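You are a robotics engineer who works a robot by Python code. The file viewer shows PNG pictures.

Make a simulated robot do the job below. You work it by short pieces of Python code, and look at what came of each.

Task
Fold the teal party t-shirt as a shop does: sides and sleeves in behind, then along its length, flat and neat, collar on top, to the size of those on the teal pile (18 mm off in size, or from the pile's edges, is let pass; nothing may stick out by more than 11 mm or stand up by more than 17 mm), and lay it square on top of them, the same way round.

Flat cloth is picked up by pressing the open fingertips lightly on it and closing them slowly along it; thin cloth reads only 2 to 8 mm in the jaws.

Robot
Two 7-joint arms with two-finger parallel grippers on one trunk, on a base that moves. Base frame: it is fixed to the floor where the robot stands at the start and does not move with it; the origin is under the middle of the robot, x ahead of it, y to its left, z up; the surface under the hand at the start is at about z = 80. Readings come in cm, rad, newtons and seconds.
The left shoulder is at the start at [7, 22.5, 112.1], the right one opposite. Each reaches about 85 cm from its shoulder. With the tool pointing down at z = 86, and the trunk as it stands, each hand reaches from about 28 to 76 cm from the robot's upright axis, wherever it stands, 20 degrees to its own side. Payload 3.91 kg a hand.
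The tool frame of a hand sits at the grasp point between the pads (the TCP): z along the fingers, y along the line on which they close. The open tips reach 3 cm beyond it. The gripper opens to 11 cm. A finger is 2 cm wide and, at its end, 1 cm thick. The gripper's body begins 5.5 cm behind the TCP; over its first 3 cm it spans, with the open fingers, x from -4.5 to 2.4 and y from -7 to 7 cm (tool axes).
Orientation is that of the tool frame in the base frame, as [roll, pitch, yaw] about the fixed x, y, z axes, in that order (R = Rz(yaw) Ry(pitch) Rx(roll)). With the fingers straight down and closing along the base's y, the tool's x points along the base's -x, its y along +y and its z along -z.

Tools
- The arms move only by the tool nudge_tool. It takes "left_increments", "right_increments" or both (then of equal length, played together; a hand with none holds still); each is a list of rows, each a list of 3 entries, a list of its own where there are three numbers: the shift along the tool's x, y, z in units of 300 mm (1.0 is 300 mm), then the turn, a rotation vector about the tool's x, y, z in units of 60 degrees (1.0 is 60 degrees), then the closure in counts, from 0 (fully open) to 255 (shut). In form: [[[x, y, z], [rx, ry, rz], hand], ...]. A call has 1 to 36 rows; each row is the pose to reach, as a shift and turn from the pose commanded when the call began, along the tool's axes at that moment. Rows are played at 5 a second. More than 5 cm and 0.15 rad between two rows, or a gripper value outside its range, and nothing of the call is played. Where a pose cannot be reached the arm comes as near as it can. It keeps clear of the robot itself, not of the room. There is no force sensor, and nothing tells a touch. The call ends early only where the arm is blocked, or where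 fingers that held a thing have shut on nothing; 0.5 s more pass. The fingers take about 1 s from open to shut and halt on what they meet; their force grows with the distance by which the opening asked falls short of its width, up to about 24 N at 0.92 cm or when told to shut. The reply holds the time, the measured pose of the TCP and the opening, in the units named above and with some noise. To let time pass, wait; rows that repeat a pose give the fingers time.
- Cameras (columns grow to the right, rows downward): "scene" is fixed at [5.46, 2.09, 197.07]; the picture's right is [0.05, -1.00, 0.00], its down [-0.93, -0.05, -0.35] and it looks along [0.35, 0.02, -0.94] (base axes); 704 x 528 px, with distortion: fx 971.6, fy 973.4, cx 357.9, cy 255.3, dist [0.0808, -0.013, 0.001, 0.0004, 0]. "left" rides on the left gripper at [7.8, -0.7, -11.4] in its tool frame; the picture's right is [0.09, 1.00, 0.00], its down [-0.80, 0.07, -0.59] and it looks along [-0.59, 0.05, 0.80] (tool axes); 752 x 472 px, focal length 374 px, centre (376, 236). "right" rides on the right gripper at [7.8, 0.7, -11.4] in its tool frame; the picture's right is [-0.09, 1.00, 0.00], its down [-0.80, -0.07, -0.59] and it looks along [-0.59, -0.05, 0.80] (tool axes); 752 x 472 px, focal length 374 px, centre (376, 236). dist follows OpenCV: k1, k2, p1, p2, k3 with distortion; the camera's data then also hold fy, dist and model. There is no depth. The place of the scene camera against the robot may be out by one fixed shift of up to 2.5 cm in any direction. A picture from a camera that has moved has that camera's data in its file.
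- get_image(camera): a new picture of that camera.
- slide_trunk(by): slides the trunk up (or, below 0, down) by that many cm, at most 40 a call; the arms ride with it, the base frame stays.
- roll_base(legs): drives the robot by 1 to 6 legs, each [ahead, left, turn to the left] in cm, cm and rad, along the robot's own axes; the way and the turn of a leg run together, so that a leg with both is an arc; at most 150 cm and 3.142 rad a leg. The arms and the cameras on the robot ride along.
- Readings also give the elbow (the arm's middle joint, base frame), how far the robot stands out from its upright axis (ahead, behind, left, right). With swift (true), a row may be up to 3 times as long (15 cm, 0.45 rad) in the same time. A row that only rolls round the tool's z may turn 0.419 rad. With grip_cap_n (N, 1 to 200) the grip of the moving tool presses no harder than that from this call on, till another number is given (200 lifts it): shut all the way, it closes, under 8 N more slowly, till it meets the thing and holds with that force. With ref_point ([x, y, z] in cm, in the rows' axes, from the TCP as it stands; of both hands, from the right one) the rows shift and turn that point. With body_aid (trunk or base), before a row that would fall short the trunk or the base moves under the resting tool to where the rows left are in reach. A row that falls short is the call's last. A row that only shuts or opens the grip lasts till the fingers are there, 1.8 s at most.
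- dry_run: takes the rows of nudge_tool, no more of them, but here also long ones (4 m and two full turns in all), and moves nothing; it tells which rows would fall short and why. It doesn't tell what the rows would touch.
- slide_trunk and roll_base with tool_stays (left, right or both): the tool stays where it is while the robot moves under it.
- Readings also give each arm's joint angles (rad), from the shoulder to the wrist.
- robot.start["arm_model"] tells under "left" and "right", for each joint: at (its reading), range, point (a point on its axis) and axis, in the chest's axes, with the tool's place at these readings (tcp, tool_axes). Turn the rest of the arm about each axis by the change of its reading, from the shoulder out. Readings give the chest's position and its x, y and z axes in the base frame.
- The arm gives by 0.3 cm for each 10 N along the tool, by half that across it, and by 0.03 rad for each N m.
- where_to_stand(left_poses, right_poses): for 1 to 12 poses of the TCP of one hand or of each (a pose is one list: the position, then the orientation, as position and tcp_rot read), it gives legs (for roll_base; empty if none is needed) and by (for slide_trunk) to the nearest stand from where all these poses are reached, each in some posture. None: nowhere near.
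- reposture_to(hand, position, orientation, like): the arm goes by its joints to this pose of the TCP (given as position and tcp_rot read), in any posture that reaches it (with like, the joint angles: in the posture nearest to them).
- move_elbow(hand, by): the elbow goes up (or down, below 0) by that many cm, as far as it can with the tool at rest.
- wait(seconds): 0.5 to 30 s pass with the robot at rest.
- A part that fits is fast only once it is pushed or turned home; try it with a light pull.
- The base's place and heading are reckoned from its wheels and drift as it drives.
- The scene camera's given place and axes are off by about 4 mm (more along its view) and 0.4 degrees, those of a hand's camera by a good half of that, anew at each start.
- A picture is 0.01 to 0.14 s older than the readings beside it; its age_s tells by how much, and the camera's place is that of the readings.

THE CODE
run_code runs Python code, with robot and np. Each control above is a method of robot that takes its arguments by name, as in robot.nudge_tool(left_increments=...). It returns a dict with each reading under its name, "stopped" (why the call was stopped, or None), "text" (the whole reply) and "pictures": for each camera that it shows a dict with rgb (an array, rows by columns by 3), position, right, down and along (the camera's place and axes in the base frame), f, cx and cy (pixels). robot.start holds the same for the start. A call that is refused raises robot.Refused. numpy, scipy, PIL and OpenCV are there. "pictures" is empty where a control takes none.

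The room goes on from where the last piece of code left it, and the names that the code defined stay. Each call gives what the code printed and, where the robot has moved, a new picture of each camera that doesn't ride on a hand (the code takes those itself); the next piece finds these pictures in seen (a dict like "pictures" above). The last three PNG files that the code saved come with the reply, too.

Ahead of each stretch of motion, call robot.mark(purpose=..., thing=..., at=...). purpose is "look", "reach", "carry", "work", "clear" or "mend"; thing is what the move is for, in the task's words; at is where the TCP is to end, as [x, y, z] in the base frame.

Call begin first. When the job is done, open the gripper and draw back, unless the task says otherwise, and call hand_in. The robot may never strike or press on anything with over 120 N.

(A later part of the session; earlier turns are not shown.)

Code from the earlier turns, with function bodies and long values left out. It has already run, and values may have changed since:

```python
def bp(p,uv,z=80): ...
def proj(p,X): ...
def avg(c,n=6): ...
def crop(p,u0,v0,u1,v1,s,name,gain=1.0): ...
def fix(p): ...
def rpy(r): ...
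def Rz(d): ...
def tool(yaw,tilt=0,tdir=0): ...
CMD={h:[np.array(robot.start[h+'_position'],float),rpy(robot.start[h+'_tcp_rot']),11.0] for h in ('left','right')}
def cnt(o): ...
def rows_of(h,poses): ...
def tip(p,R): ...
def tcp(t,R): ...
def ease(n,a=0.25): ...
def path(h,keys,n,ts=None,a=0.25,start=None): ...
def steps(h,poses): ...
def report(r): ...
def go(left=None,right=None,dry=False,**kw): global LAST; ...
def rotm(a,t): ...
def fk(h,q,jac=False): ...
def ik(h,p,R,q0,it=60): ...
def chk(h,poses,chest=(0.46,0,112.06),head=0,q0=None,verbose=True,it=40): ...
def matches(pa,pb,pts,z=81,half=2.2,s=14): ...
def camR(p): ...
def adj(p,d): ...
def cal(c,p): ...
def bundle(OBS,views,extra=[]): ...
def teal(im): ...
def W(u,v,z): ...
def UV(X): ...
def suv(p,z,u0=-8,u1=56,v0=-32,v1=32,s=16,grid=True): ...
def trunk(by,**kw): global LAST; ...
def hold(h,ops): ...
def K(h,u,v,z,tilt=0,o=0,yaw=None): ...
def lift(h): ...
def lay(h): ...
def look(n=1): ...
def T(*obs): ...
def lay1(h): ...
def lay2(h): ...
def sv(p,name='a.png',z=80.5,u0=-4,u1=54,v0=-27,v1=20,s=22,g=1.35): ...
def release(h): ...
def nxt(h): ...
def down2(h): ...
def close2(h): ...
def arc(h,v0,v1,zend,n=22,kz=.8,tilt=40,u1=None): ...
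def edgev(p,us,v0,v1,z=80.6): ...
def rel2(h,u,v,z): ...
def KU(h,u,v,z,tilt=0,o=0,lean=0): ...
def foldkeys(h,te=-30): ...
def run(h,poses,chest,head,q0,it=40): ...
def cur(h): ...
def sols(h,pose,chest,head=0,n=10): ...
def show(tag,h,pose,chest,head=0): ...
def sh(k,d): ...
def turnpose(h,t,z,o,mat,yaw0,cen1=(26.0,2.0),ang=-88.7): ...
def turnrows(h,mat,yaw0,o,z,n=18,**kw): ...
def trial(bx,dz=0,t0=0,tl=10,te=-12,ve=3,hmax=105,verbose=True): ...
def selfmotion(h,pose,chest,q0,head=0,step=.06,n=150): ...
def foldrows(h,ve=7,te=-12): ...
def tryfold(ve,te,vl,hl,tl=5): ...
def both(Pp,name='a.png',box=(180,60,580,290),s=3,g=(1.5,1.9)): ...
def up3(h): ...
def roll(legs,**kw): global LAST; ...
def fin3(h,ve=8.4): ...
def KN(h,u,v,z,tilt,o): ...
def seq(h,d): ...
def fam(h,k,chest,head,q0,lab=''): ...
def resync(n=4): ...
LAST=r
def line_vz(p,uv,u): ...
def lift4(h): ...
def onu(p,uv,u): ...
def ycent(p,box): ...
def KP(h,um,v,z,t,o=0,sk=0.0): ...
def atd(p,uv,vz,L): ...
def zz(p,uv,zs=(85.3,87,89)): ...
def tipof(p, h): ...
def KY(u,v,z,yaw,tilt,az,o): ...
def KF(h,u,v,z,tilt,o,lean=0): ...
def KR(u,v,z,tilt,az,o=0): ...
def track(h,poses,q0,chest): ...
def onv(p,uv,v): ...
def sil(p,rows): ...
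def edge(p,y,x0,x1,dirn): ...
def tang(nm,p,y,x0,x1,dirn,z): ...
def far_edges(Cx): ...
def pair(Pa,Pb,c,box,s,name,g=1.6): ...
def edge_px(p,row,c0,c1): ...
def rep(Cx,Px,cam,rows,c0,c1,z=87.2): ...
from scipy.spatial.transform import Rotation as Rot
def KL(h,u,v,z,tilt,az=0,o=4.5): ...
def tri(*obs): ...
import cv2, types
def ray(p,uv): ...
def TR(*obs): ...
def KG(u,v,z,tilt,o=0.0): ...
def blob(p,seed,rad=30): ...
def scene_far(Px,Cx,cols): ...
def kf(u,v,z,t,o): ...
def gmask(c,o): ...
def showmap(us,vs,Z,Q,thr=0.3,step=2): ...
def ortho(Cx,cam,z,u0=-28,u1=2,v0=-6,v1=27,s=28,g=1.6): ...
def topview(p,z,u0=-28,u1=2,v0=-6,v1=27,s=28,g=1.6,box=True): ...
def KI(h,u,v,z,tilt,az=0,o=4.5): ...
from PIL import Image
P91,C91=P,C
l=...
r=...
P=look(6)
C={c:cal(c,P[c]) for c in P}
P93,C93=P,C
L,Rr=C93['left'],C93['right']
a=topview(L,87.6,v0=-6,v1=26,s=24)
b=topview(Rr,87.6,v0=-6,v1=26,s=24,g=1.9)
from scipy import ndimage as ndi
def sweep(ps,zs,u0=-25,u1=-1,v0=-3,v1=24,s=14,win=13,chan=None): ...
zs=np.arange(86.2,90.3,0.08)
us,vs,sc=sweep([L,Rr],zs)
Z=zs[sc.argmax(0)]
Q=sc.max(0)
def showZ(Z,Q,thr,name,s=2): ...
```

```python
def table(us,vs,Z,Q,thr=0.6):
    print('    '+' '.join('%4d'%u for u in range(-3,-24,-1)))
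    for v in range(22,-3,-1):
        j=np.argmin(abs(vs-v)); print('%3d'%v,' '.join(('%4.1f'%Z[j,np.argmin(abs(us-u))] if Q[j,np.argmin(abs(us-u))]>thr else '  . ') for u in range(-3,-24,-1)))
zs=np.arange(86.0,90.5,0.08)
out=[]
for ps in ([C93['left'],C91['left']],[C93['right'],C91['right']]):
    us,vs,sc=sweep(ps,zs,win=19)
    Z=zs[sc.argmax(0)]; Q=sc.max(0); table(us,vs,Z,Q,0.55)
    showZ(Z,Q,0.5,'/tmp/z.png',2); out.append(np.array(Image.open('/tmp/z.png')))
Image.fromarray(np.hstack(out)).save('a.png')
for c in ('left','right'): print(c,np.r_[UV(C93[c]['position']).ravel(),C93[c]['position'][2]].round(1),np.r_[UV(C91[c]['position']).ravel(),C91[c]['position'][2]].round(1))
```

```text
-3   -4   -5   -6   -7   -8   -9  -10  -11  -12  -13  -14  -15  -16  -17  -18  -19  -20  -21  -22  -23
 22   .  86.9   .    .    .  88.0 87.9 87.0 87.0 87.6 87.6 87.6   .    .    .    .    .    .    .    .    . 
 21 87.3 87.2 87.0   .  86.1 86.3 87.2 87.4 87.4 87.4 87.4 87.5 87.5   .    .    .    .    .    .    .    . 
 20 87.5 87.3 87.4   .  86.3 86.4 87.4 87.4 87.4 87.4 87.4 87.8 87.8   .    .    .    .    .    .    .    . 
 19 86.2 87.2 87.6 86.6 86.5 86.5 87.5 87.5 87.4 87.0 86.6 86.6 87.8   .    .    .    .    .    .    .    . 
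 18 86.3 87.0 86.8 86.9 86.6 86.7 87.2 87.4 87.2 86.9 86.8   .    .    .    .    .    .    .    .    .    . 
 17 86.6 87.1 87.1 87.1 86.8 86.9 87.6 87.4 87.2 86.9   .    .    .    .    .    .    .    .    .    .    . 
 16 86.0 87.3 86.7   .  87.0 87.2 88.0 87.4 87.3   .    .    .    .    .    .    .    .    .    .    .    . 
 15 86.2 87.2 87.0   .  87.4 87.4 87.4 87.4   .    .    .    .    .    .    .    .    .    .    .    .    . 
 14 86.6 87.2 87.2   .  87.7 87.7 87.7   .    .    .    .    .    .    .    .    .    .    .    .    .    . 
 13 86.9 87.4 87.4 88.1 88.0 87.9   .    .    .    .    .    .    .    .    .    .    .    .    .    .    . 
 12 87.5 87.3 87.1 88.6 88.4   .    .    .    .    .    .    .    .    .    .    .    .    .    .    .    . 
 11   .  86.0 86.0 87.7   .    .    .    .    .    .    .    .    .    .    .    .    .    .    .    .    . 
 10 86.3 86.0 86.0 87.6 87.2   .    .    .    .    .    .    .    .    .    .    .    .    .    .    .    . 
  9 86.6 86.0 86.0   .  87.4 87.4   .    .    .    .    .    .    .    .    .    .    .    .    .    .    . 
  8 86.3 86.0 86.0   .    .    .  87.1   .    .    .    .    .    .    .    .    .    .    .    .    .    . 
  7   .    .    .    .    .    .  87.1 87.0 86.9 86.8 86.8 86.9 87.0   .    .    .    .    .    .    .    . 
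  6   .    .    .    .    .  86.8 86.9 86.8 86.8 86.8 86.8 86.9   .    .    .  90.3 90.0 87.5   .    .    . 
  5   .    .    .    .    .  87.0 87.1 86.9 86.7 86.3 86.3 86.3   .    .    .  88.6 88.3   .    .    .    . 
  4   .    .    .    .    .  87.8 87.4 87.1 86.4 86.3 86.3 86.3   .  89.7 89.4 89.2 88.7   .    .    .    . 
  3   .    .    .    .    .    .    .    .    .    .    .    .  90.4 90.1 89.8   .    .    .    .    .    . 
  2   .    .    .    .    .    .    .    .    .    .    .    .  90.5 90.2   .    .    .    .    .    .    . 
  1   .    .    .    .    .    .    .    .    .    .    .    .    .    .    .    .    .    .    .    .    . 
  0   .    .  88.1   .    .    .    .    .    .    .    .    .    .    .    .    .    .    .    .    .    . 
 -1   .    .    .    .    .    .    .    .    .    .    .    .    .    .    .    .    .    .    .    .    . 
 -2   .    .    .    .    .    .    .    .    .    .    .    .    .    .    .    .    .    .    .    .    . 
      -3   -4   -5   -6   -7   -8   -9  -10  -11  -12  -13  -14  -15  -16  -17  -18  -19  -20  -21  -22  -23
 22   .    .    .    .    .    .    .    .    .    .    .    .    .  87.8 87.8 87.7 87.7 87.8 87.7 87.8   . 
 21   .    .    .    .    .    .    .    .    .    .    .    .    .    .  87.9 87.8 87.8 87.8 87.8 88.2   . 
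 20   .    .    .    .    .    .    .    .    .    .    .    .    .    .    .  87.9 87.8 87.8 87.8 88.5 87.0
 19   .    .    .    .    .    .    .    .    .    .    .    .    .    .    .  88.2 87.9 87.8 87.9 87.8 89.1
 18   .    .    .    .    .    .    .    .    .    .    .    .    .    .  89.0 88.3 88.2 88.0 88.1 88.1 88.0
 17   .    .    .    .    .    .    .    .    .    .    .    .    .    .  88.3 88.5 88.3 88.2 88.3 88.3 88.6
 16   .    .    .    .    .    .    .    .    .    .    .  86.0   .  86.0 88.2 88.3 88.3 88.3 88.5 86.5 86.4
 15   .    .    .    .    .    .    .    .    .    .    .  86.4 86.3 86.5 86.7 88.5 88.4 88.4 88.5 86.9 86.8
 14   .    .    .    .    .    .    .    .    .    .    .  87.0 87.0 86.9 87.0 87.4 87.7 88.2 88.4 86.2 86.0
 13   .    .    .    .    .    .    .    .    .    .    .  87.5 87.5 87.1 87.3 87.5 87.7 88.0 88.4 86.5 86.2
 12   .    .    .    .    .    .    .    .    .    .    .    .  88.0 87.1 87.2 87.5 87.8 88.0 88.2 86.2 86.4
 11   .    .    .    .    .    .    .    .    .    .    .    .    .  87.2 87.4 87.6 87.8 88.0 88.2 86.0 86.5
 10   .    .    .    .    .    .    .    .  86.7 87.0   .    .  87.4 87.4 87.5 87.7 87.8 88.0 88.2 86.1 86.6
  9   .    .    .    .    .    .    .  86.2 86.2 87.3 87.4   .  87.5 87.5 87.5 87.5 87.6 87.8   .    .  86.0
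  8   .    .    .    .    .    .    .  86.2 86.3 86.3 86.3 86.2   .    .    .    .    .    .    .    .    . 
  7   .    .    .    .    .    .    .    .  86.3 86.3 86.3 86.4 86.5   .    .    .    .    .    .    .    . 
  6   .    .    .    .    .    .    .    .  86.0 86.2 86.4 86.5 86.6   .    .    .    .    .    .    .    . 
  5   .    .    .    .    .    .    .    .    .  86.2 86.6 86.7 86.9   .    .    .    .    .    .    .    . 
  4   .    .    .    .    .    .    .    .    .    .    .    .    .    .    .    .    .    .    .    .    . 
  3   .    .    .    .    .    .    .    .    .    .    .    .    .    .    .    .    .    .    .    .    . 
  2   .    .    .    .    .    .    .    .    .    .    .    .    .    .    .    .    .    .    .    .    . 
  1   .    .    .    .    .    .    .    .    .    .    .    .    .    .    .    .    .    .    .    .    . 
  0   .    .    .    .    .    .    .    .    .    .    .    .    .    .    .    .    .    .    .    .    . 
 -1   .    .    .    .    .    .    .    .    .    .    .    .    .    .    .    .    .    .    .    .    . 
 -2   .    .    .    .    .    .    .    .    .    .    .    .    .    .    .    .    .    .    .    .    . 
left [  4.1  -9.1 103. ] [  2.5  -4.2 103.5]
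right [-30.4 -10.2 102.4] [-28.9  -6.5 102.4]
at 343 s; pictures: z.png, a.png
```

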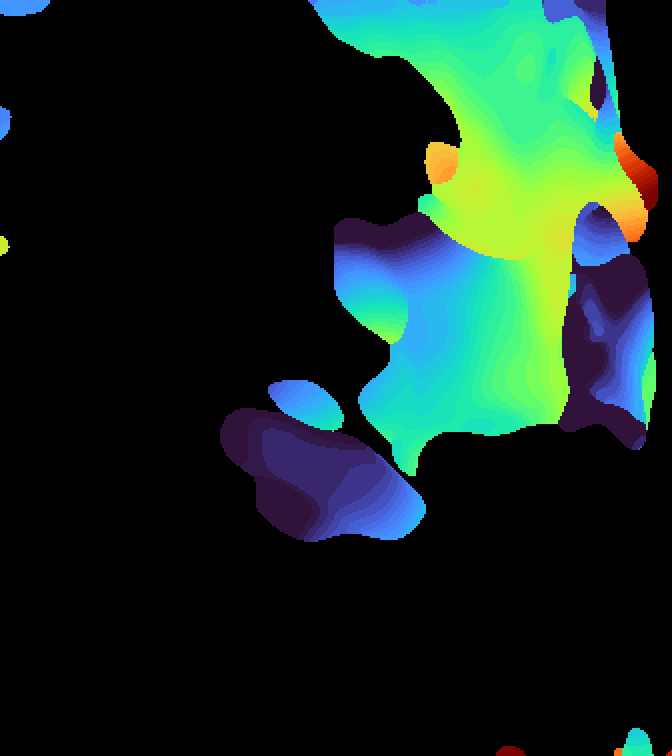

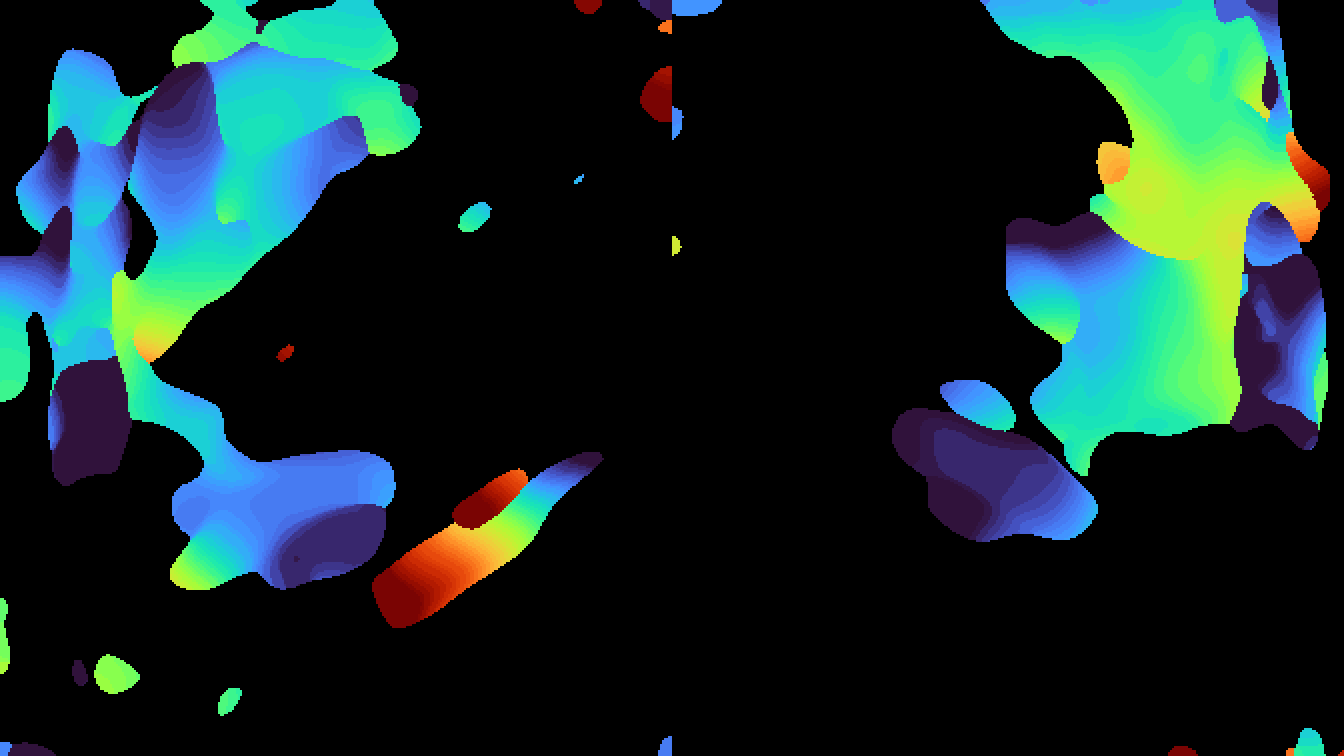

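```python
k=KI('left',-8.9,-2.9,87.35,58,-10,2.6)
robot.mark(purpose="reach",thing="teal party t-shirt's left collar tip",at=list(map(float,k[0])))
l=path('left',[KI('left',-7.2,-3.4,89.2,50,-9,3.2),k],10)
go(l,dry=True)
go(l)
P=look(6); C={c:cal(c,P[c]) for c in P}; P94,C94=P,C
crop(P['left'],250,60,500,280,5,'a.png',1.4)
```

```text
left max step [0.98 0.04]
left hand would fall short: row 5, 6, 7, 8, 9, 10 (row 5: the arm would meet the robot's body; short by 0.4 cm and 0.017 rad; another posture of the arm reaches the last pose; with body_aid the robot looks for a place from which the rows are in reach)
t 344.6 stopped None
left [ 49.95 -31.42  92.96] err [-0.01  2.    2.92] rot err [ 0.96 10.26  1.11] open 3.36 q [1.737, -0.358, -2.218, 1.958, -1.463, -0.742, 2.433] elbow [46.6, -17.2, 130.71]
right [ 53.04 -46.35  94.78] err [-0.05  0.03  0.16] rot err [ 0.19  0.18 -0.09] open 4.61 q [-0.557, -0.152, 0.15, 2.398, -0.55, -1.014, -1.442] elbow [5.3, -46.0, 101.1]
[]
at 345 s; pictures: scene, s.png, h.png, a.png
```

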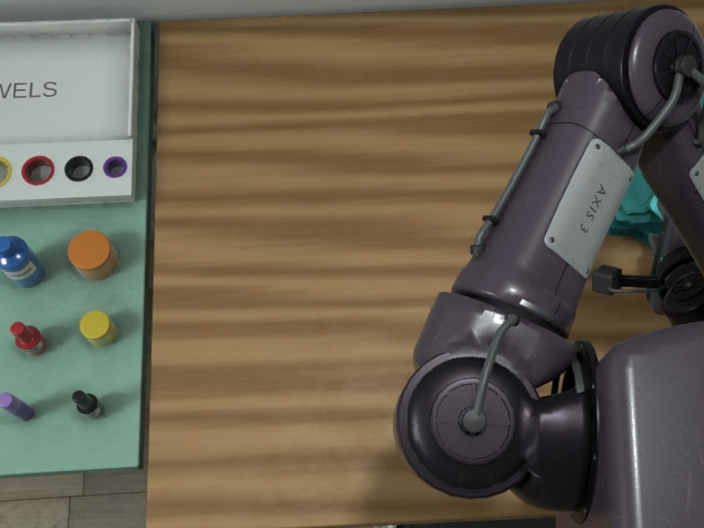

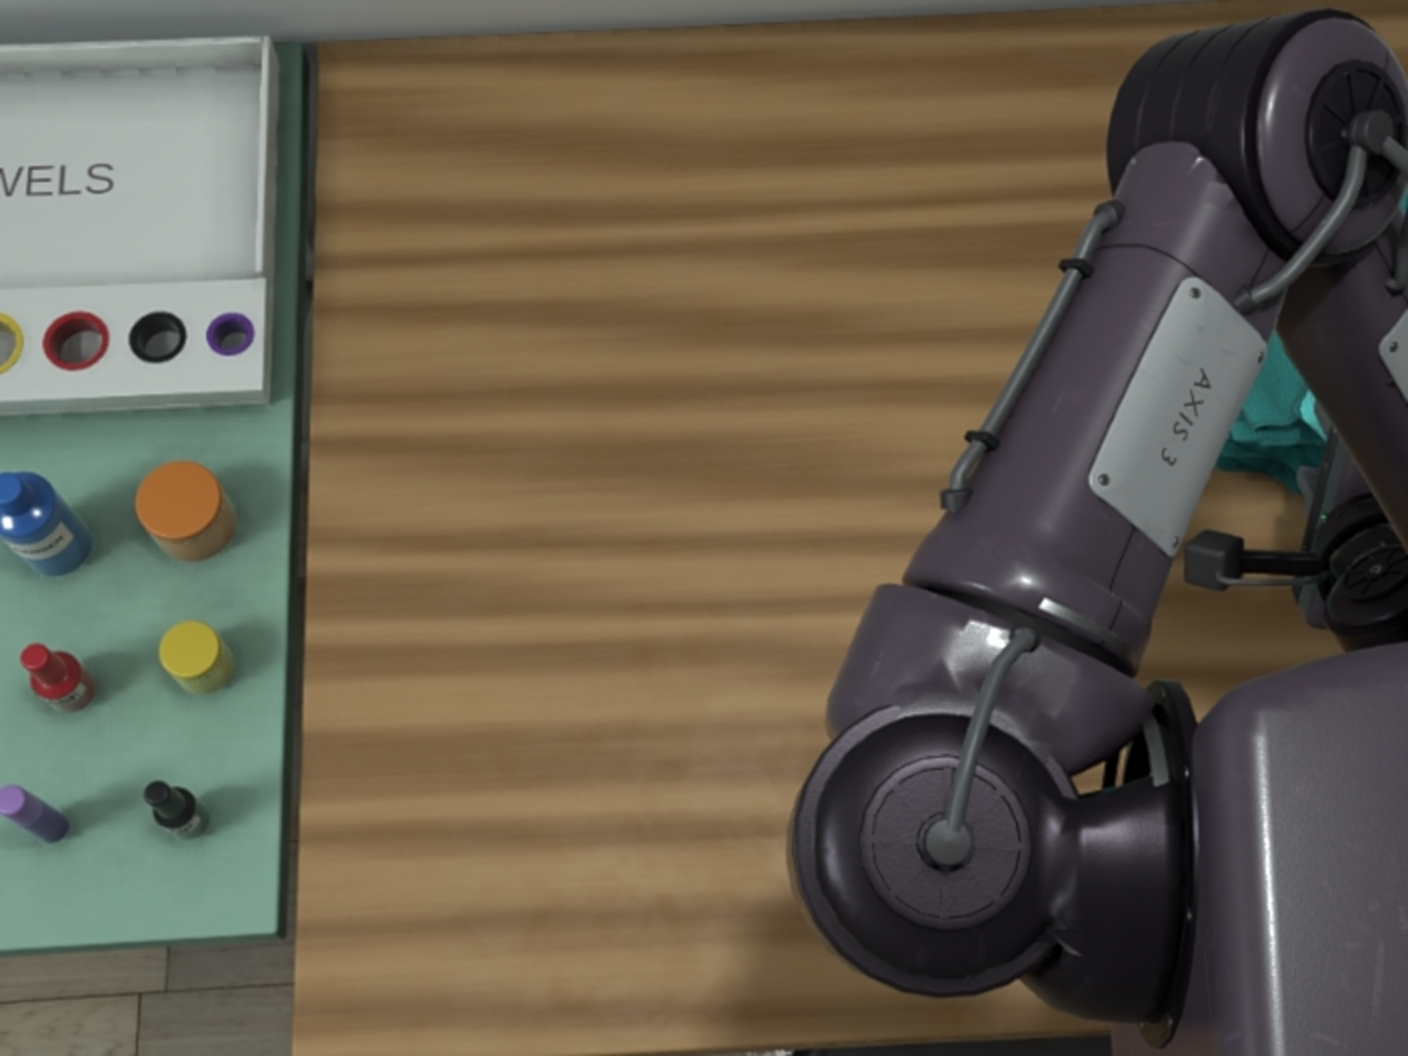

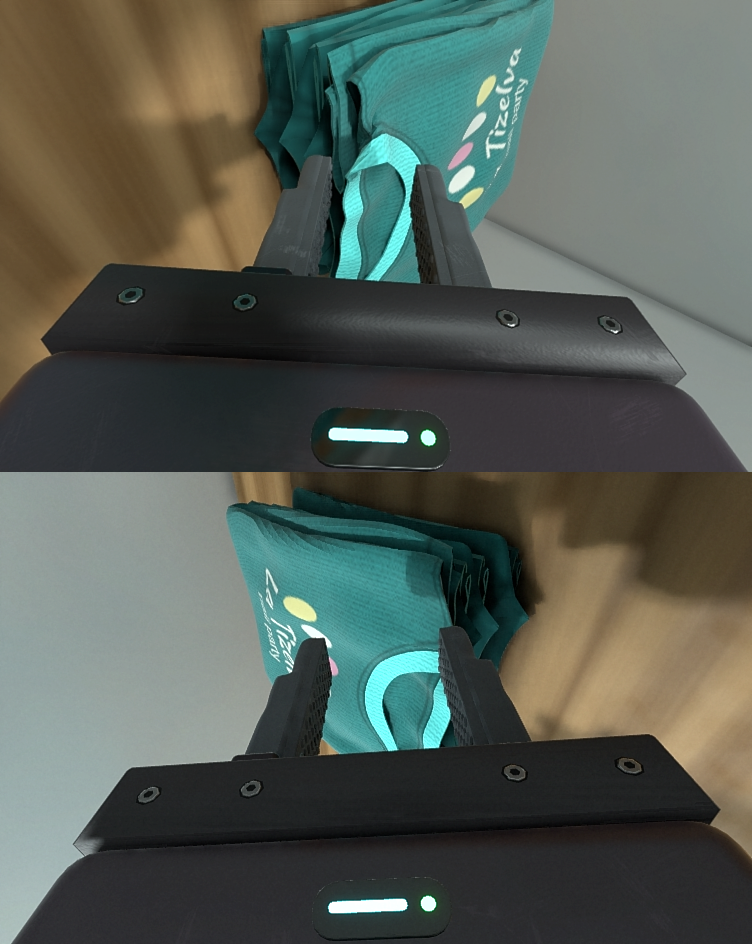

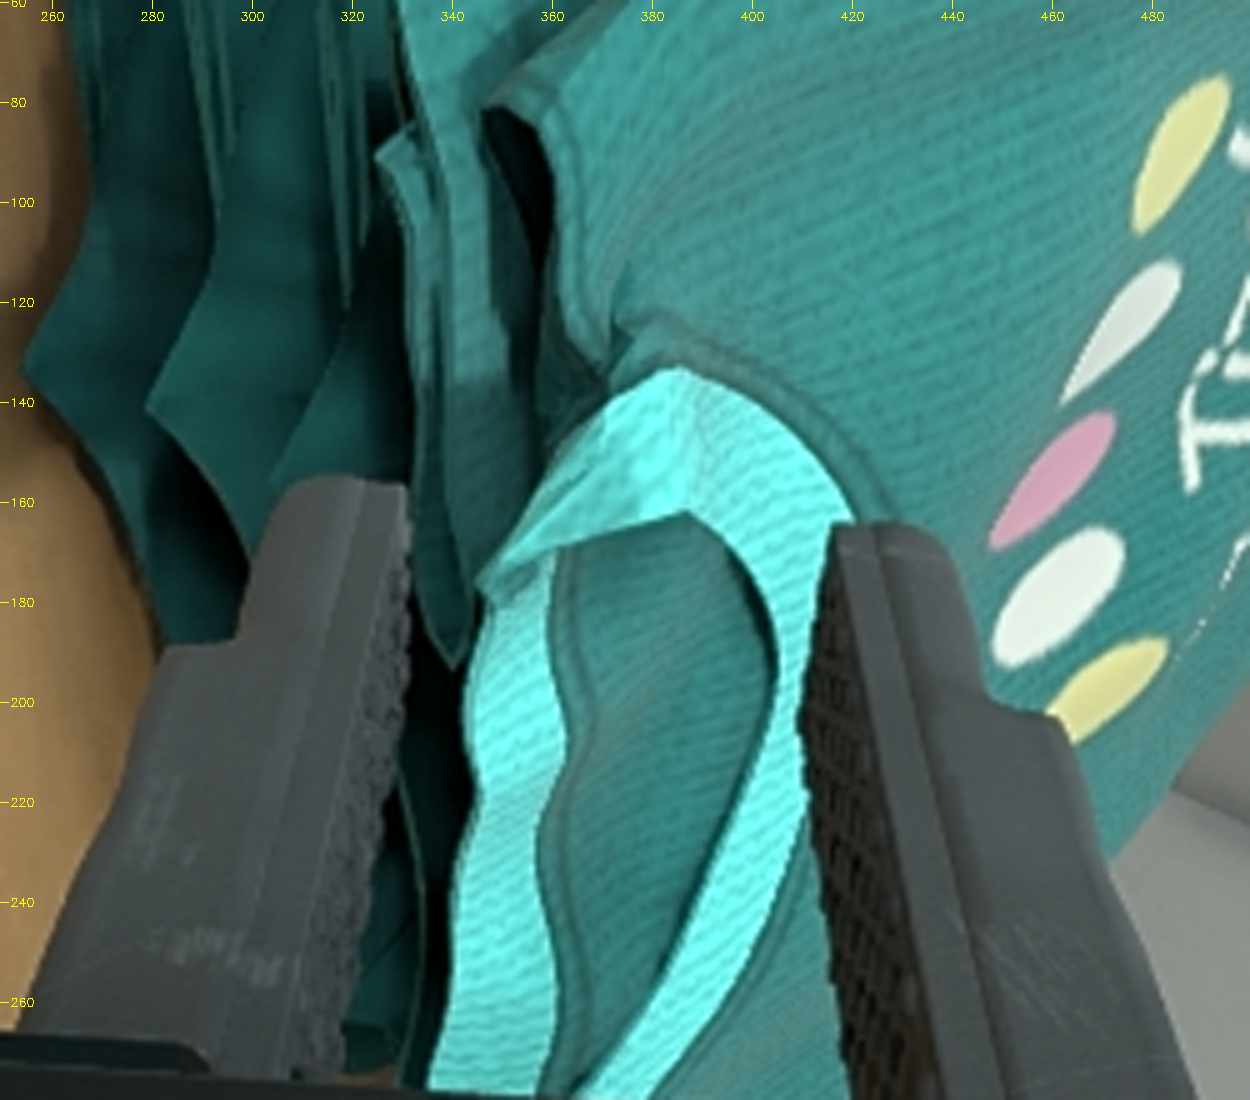

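```python
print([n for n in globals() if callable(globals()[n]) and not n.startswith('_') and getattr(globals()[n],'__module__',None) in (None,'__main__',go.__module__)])
print(LAST['text'])
L3,L4=C93['left'],C94['left']
print('sh',TR((L3,(315.3,125.3)),(L4,(346,81))))
print('tip',TR((L3,(313,209)),(L4,(344.5,176.5))))
print('inner',TR((L3,(359.5,197.5)),(L4,(386.5,162))))
print('bandback',TR((L3,(333.5,203.5)),(L4,(360.5,169))))
print('puck',TR((L3,(338,172)),(L4,(371.5,136))))
print('hemin',TR((L3,(297.5,132.5)),(L4,(324.5,90.5))))
zs=np.arange(86.0,90.5,0.08)
us,vs,sc=sweep([L3,L4],zs,win=17)
Z=zs[sc.argmax(0)]; Q=sc.max(0); table(us,vs,Z,Q,0.55); showZ(Z,Q,0.5,'a.png',3)
```

```text
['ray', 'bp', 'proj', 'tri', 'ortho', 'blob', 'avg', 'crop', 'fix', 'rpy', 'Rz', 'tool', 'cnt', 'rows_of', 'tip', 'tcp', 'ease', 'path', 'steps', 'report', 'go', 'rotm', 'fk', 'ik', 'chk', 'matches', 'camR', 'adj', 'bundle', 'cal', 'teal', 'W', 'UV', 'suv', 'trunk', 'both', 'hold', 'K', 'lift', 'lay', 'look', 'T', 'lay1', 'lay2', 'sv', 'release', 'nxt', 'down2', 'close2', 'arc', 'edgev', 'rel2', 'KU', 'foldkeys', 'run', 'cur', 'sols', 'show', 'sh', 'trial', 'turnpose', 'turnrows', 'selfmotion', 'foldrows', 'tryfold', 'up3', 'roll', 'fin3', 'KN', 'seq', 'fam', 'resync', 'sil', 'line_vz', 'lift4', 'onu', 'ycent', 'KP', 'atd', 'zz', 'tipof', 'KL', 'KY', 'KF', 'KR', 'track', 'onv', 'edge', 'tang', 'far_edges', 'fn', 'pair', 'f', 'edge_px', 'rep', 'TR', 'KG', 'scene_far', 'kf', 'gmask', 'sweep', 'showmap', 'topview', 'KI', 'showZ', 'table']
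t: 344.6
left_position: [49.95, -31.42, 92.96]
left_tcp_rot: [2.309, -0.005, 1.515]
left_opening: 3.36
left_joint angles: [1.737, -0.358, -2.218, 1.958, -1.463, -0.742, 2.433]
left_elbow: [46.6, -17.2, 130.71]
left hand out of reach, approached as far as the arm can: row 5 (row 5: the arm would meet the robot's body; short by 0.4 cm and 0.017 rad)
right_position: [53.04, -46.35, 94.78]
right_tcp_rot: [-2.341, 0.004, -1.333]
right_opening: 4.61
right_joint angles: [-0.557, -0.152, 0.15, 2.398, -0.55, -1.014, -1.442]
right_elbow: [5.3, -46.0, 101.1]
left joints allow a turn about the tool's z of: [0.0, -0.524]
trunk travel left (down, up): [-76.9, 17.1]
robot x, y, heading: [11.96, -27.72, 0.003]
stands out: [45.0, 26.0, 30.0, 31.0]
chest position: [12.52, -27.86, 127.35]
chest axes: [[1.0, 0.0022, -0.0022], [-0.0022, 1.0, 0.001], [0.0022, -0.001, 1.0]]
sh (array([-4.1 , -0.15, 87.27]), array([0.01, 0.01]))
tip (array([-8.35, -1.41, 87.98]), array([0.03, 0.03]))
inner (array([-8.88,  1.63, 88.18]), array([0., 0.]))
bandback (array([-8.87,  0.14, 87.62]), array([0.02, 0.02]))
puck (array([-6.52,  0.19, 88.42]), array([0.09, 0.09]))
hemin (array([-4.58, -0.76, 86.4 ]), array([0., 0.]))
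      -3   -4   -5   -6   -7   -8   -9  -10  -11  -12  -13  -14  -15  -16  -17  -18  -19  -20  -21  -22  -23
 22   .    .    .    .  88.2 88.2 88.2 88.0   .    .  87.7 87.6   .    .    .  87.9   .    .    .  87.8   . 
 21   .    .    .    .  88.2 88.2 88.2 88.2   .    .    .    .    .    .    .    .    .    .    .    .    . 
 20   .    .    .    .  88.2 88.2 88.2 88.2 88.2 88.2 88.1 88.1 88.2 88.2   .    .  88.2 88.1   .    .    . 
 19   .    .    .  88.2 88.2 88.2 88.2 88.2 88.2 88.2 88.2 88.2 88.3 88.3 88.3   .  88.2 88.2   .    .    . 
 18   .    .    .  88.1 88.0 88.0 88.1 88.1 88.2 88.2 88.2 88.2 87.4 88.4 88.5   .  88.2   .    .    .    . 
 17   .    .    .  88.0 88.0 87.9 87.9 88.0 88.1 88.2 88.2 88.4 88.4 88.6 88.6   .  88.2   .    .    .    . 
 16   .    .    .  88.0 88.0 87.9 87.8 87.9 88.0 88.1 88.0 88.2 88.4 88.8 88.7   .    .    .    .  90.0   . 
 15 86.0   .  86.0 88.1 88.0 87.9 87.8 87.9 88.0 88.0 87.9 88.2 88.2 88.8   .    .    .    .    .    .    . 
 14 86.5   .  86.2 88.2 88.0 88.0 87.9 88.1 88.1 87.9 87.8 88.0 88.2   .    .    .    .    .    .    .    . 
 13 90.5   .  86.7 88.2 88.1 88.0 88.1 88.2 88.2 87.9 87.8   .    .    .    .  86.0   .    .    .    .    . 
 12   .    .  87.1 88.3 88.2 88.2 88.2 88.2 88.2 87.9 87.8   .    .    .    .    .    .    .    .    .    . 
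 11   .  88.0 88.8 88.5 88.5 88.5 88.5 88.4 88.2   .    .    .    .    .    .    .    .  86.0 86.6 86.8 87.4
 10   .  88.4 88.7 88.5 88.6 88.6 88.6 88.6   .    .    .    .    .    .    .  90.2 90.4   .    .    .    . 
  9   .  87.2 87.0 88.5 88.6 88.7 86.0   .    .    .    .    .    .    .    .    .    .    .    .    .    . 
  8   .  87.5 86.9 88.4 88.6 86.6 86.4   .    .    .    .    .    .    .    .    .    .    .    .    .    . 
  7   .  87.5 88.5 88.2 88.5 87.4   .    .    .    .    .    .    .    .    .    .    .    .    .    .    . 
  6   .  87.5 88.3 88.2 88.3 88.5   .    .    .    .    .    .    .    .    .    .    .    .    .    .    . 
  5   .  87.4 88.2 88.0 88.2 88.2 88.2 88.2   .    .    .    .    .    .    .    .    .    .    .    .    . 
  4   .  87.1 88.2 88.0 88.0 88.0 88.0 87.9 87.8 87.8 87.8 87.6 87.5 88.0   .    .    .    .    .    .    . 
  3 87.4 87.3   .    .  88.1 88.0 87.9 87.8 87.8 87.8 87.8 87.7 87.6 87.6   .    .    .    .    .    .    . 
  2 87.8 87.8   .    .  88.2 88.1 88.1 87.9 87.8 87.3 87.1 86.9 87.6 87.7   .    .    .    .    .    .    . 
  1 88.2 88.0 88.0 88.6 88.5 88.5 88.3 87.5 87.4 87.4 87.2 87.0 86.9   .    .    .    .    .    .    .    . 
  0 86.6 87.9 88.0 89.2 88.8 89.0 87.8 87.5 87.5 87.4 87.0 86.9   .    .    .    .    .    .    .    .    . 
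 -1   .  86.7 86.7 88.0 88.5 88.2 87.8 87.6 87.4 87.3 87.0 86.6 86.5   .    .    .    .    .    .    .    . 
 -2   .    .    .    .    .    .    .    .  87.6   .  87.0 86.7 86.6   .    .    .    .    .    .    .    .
at 345 s; pictures: a.png
```

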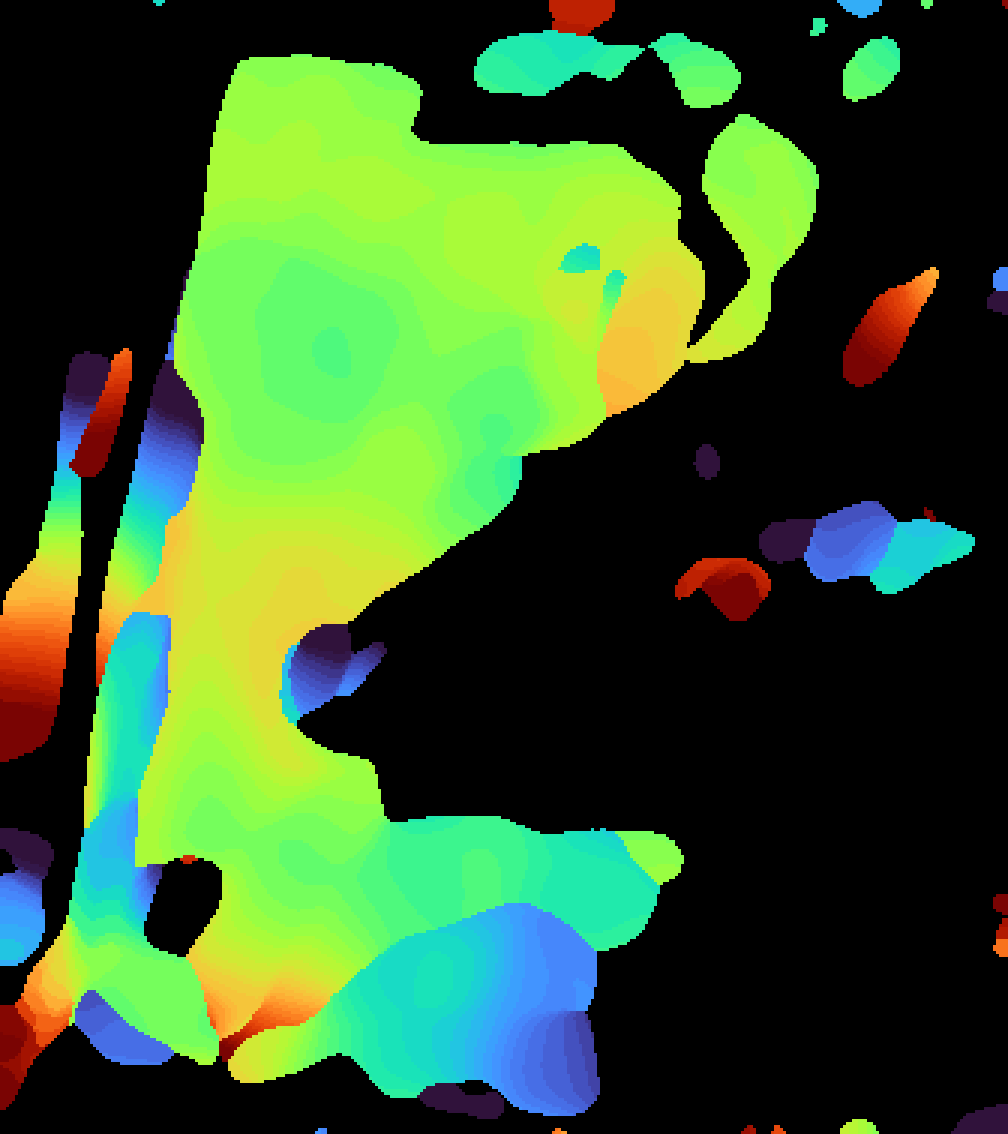

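```python
print(np.round(l[4][0],2), np.round(l[4][2],2))
m=np.array(LAST['left_position']); Rm=rpy(LAST['left_tcp_rot'])
CMD['left']=[m-np.array([-0.02,0,0.06]),Rot.from_rotvec(np.radians([-0.3,-0.2,0]))*Rm,3.3]
for tilt,az in ((46,-20),(48,-25),(50,-30)):
    ks=[KI('left',-8.3,-2.9,87.45,tilt,az,2.6),KI('left',-9.1,-0.9,87.45,tilt,az,2.6),KI('left',-8.8,-1.9,88.4,tilt,az,2.6),KI('left',-8.8,-1.9,87.45,tilt,az,2.6),KI('left',-7.6,-4.2,87.45,tilt,az,2.6)]
    print(tilt,az); go(path('left',ks,30),dry=True)
```

```text
[ 49.9  -31.62  92.6 ] 3.33
46 -20
left max step [0.82 0.02]
every row is in reach
48 -25
left max step [0.92 0.02]
every row is in reach
50 -30
left max step [1.15 0.03]
every row is in reach
at 345 s; pictures: scene
```

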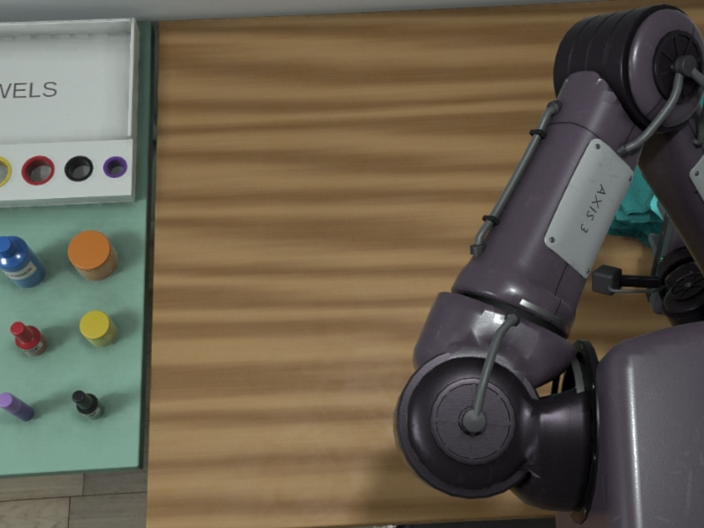

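```python
k=KI('left',-8.3,-2.7,87.7,46,-20,2.6)
robot.mark(purpose="reach",thing="teal party t-shirt's left collar tip",at=list(map(float,k[0])))
r_=go(path('left',[k],6))
P=look(6); C={c:cal(c,P[c]) for c in P}; P95,C95=P,C
crop(P['left'],250,60,500,280,5,'a.png',1.4)
print(P['left']['position'], CMD['left'][0]+CMD['left'][1].apply([7.8,-0.7,-11.4]))
print(P93['left']['position'], (lambda k:k[0]+k[1].apply([7.8,-0.7,-11.4]))(KL('left',-4.5,-3,90.2,40,-8)))
```

```text
t 346.3 stopped None
left [ 50.71 -32.59  90.76] err [-0.02  0.04  0.04] rot err [0.24 0.25 0.2 ] open 2.47 q [1.689, -0.209, -2.246, 1.965, -1.182, -0.897, 1.997] elbow [48.2, -12.9, 129.6]
right [ 53.03 -46.35  94.77] err [-0.06  0.03  0.15] rot err [ 0.19  0.18 -0.09] open 4.61 q [-0.557, -0.152, 0.15, 2.396, -0.55, -1.012, -1.442] elbow [5.2, -46.0, 101.1]
[]
[ 44.29 -22.88  98.25] [ 44.24 -22.93  98.13]
[ 44.39 -21.12 103.03] [ 44.29 -21.11 102.87]
at 346 s; pictures: scene, s.png, h.png, a.png
```

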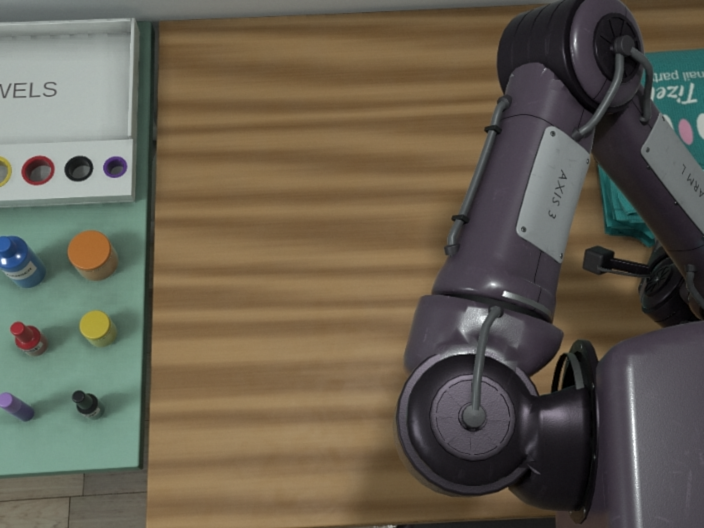

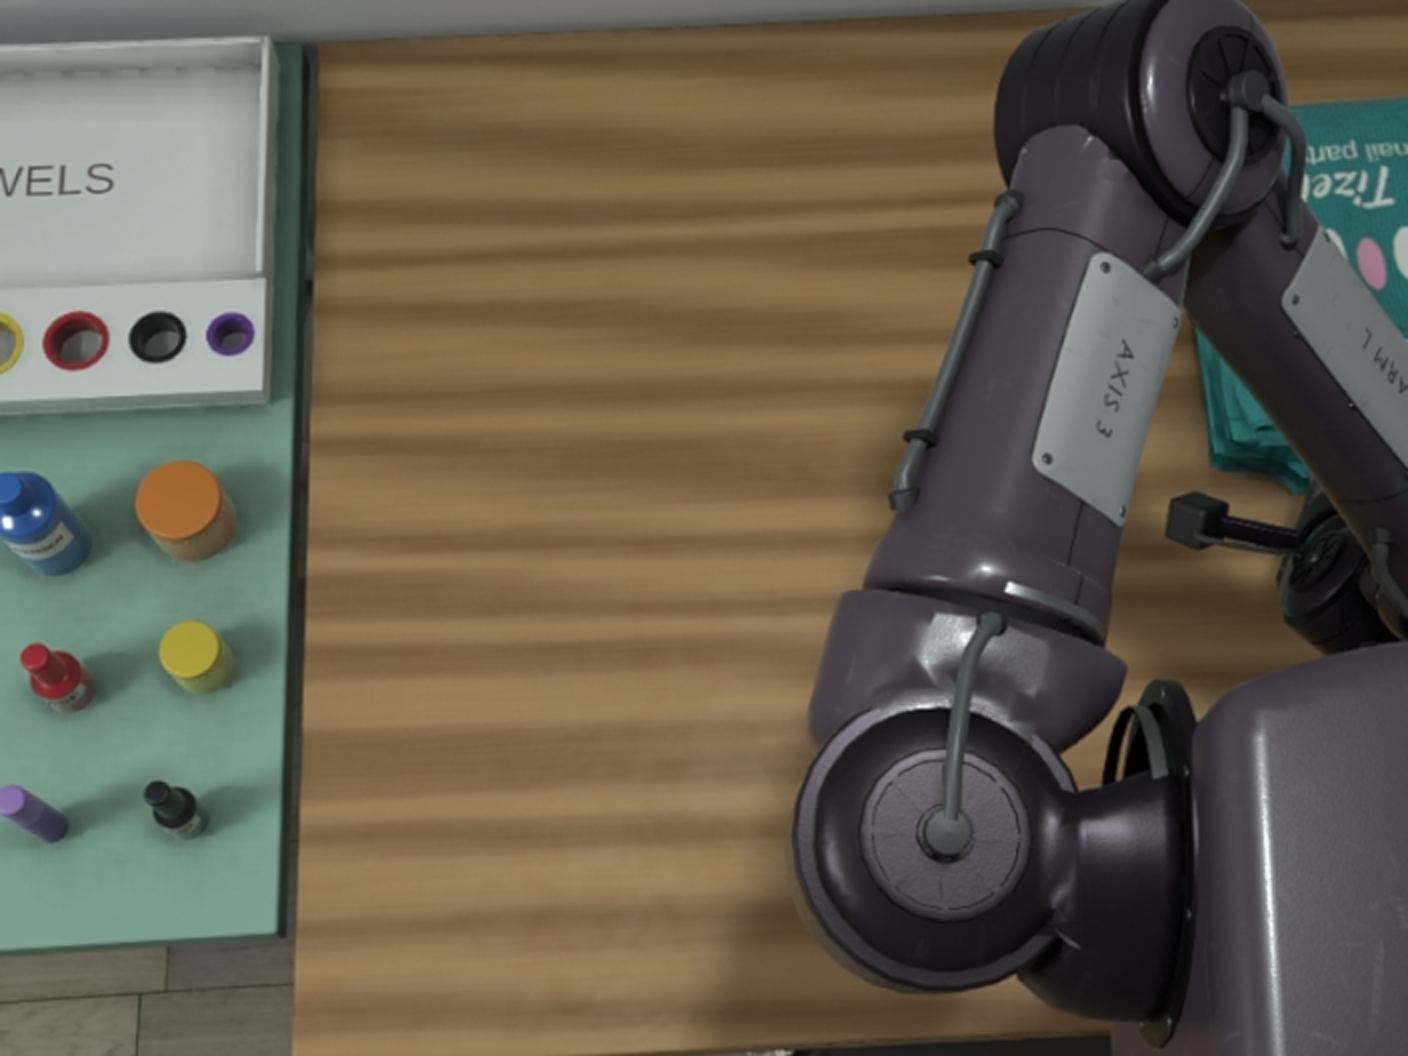

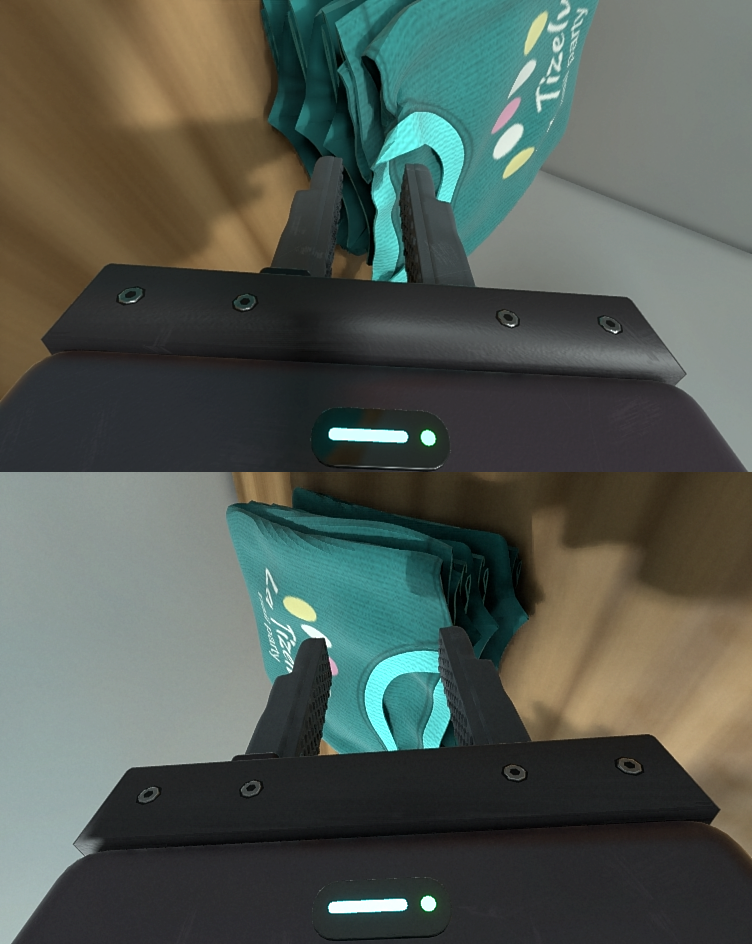

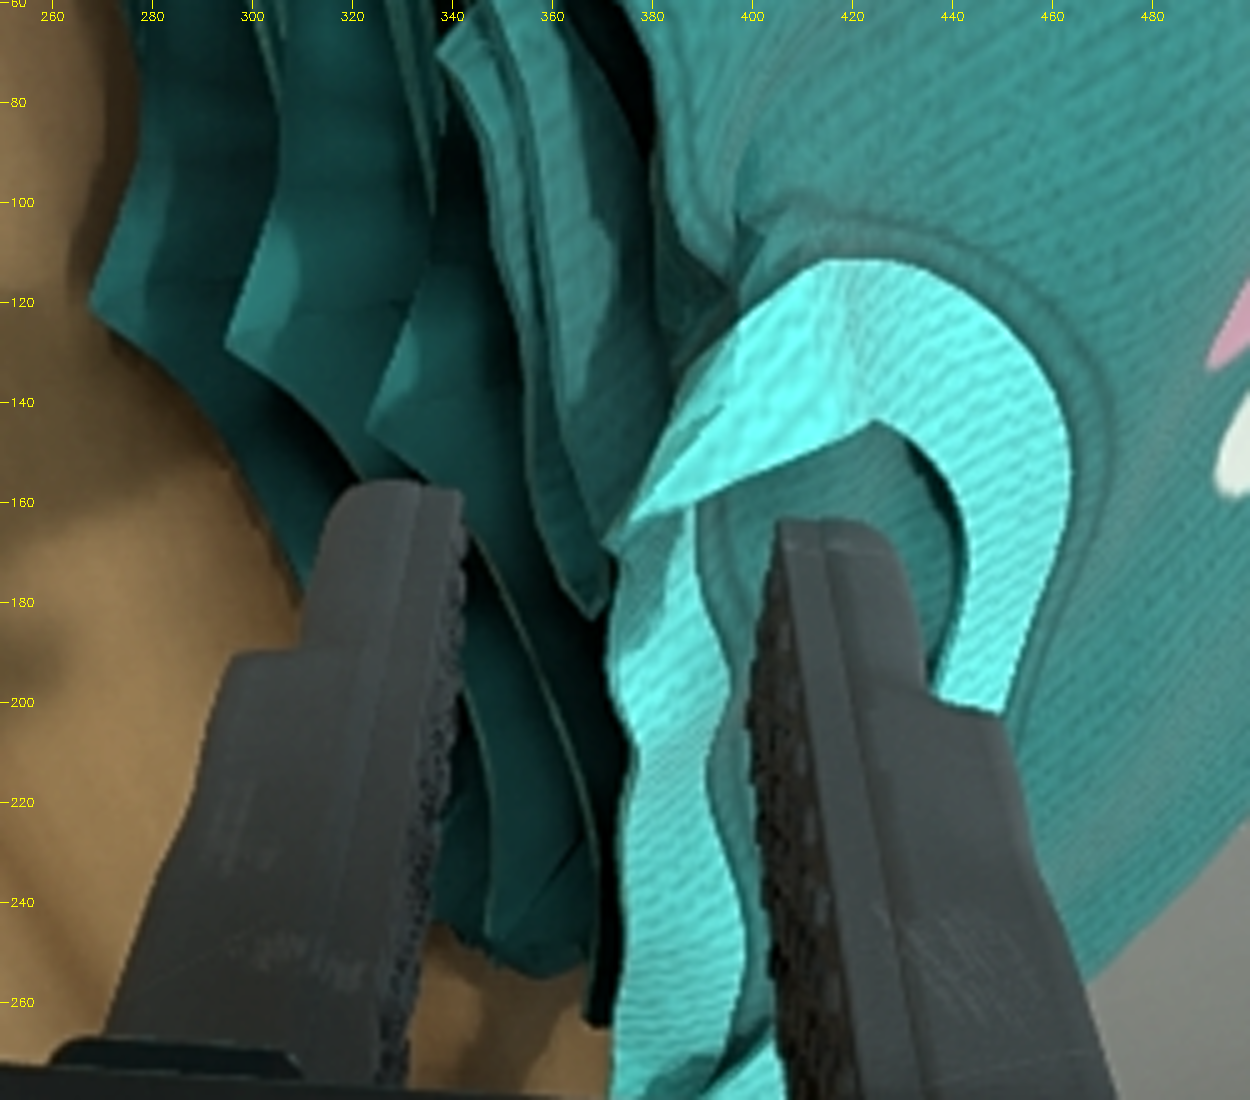

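```python
print('flap corner',TR((C94['left'],(340,193)),(C95['left'],(368,183))), 'tip',TR((C93['left'],(313,209)),(C95['left'],(370,168))))
k1=KI('left',-8.8,-1.15,87.3,46,-20,2.6)
robot.mark(purpose="work",thing="teal party t-shirt's left collar tip",at=list(map(float,k1[0])))
l=path('left',[KI('left',-8.45,-2.2,87.32,46,-20,2.6),k1],6,ts=[1,2.2])
l+=[(k1[0],k1[1],0)]
d=np.array(W(0.25,-1.1,0.7))-np.array(W(0,0,0))
k2=(k1[0]+d,k1[1],0)
l+=[(k1[0],k1[1],0)]+path('left',[k2],6,start=l[-1])
r_=go(l)
P=look(6); C={c:cal(c,P[c]) for c in P}; P96,C96=P,C
crop(P['left'],250,20,500,240,5,'a.png',1.4)
```

```text
flap corner (array([-10.2 ,  -0.92,  86.93]), array([0., 0.])) tip (array([-8.25, -1.47, 88.08]), array([0.02, 0.02]))
t 350.4 stopped None
left [ 51.2  -32.83  91.03] err [-0.01  0.01  0.01] rot err [0.39 0.39 0.2 ] open 0.19 q [1.595, -0.108, -2.164, 1.946, -1.223, -0.962, 1.874] elbow [48.89, -10.0, 127.1]
right [ 53.05 -46.33  94.77] err [-0.04  0.05  0.15] rot err [ 0.19  0.18 -0.09] open 4.61 q [-0.56, -0.148, 0.148, 2.395, -0.545, -1.009, -1.445] elbow [5.2, -46.1, 101.3]
[]
at 351 s; pictures: scene, s.png, h.png, a.png
```

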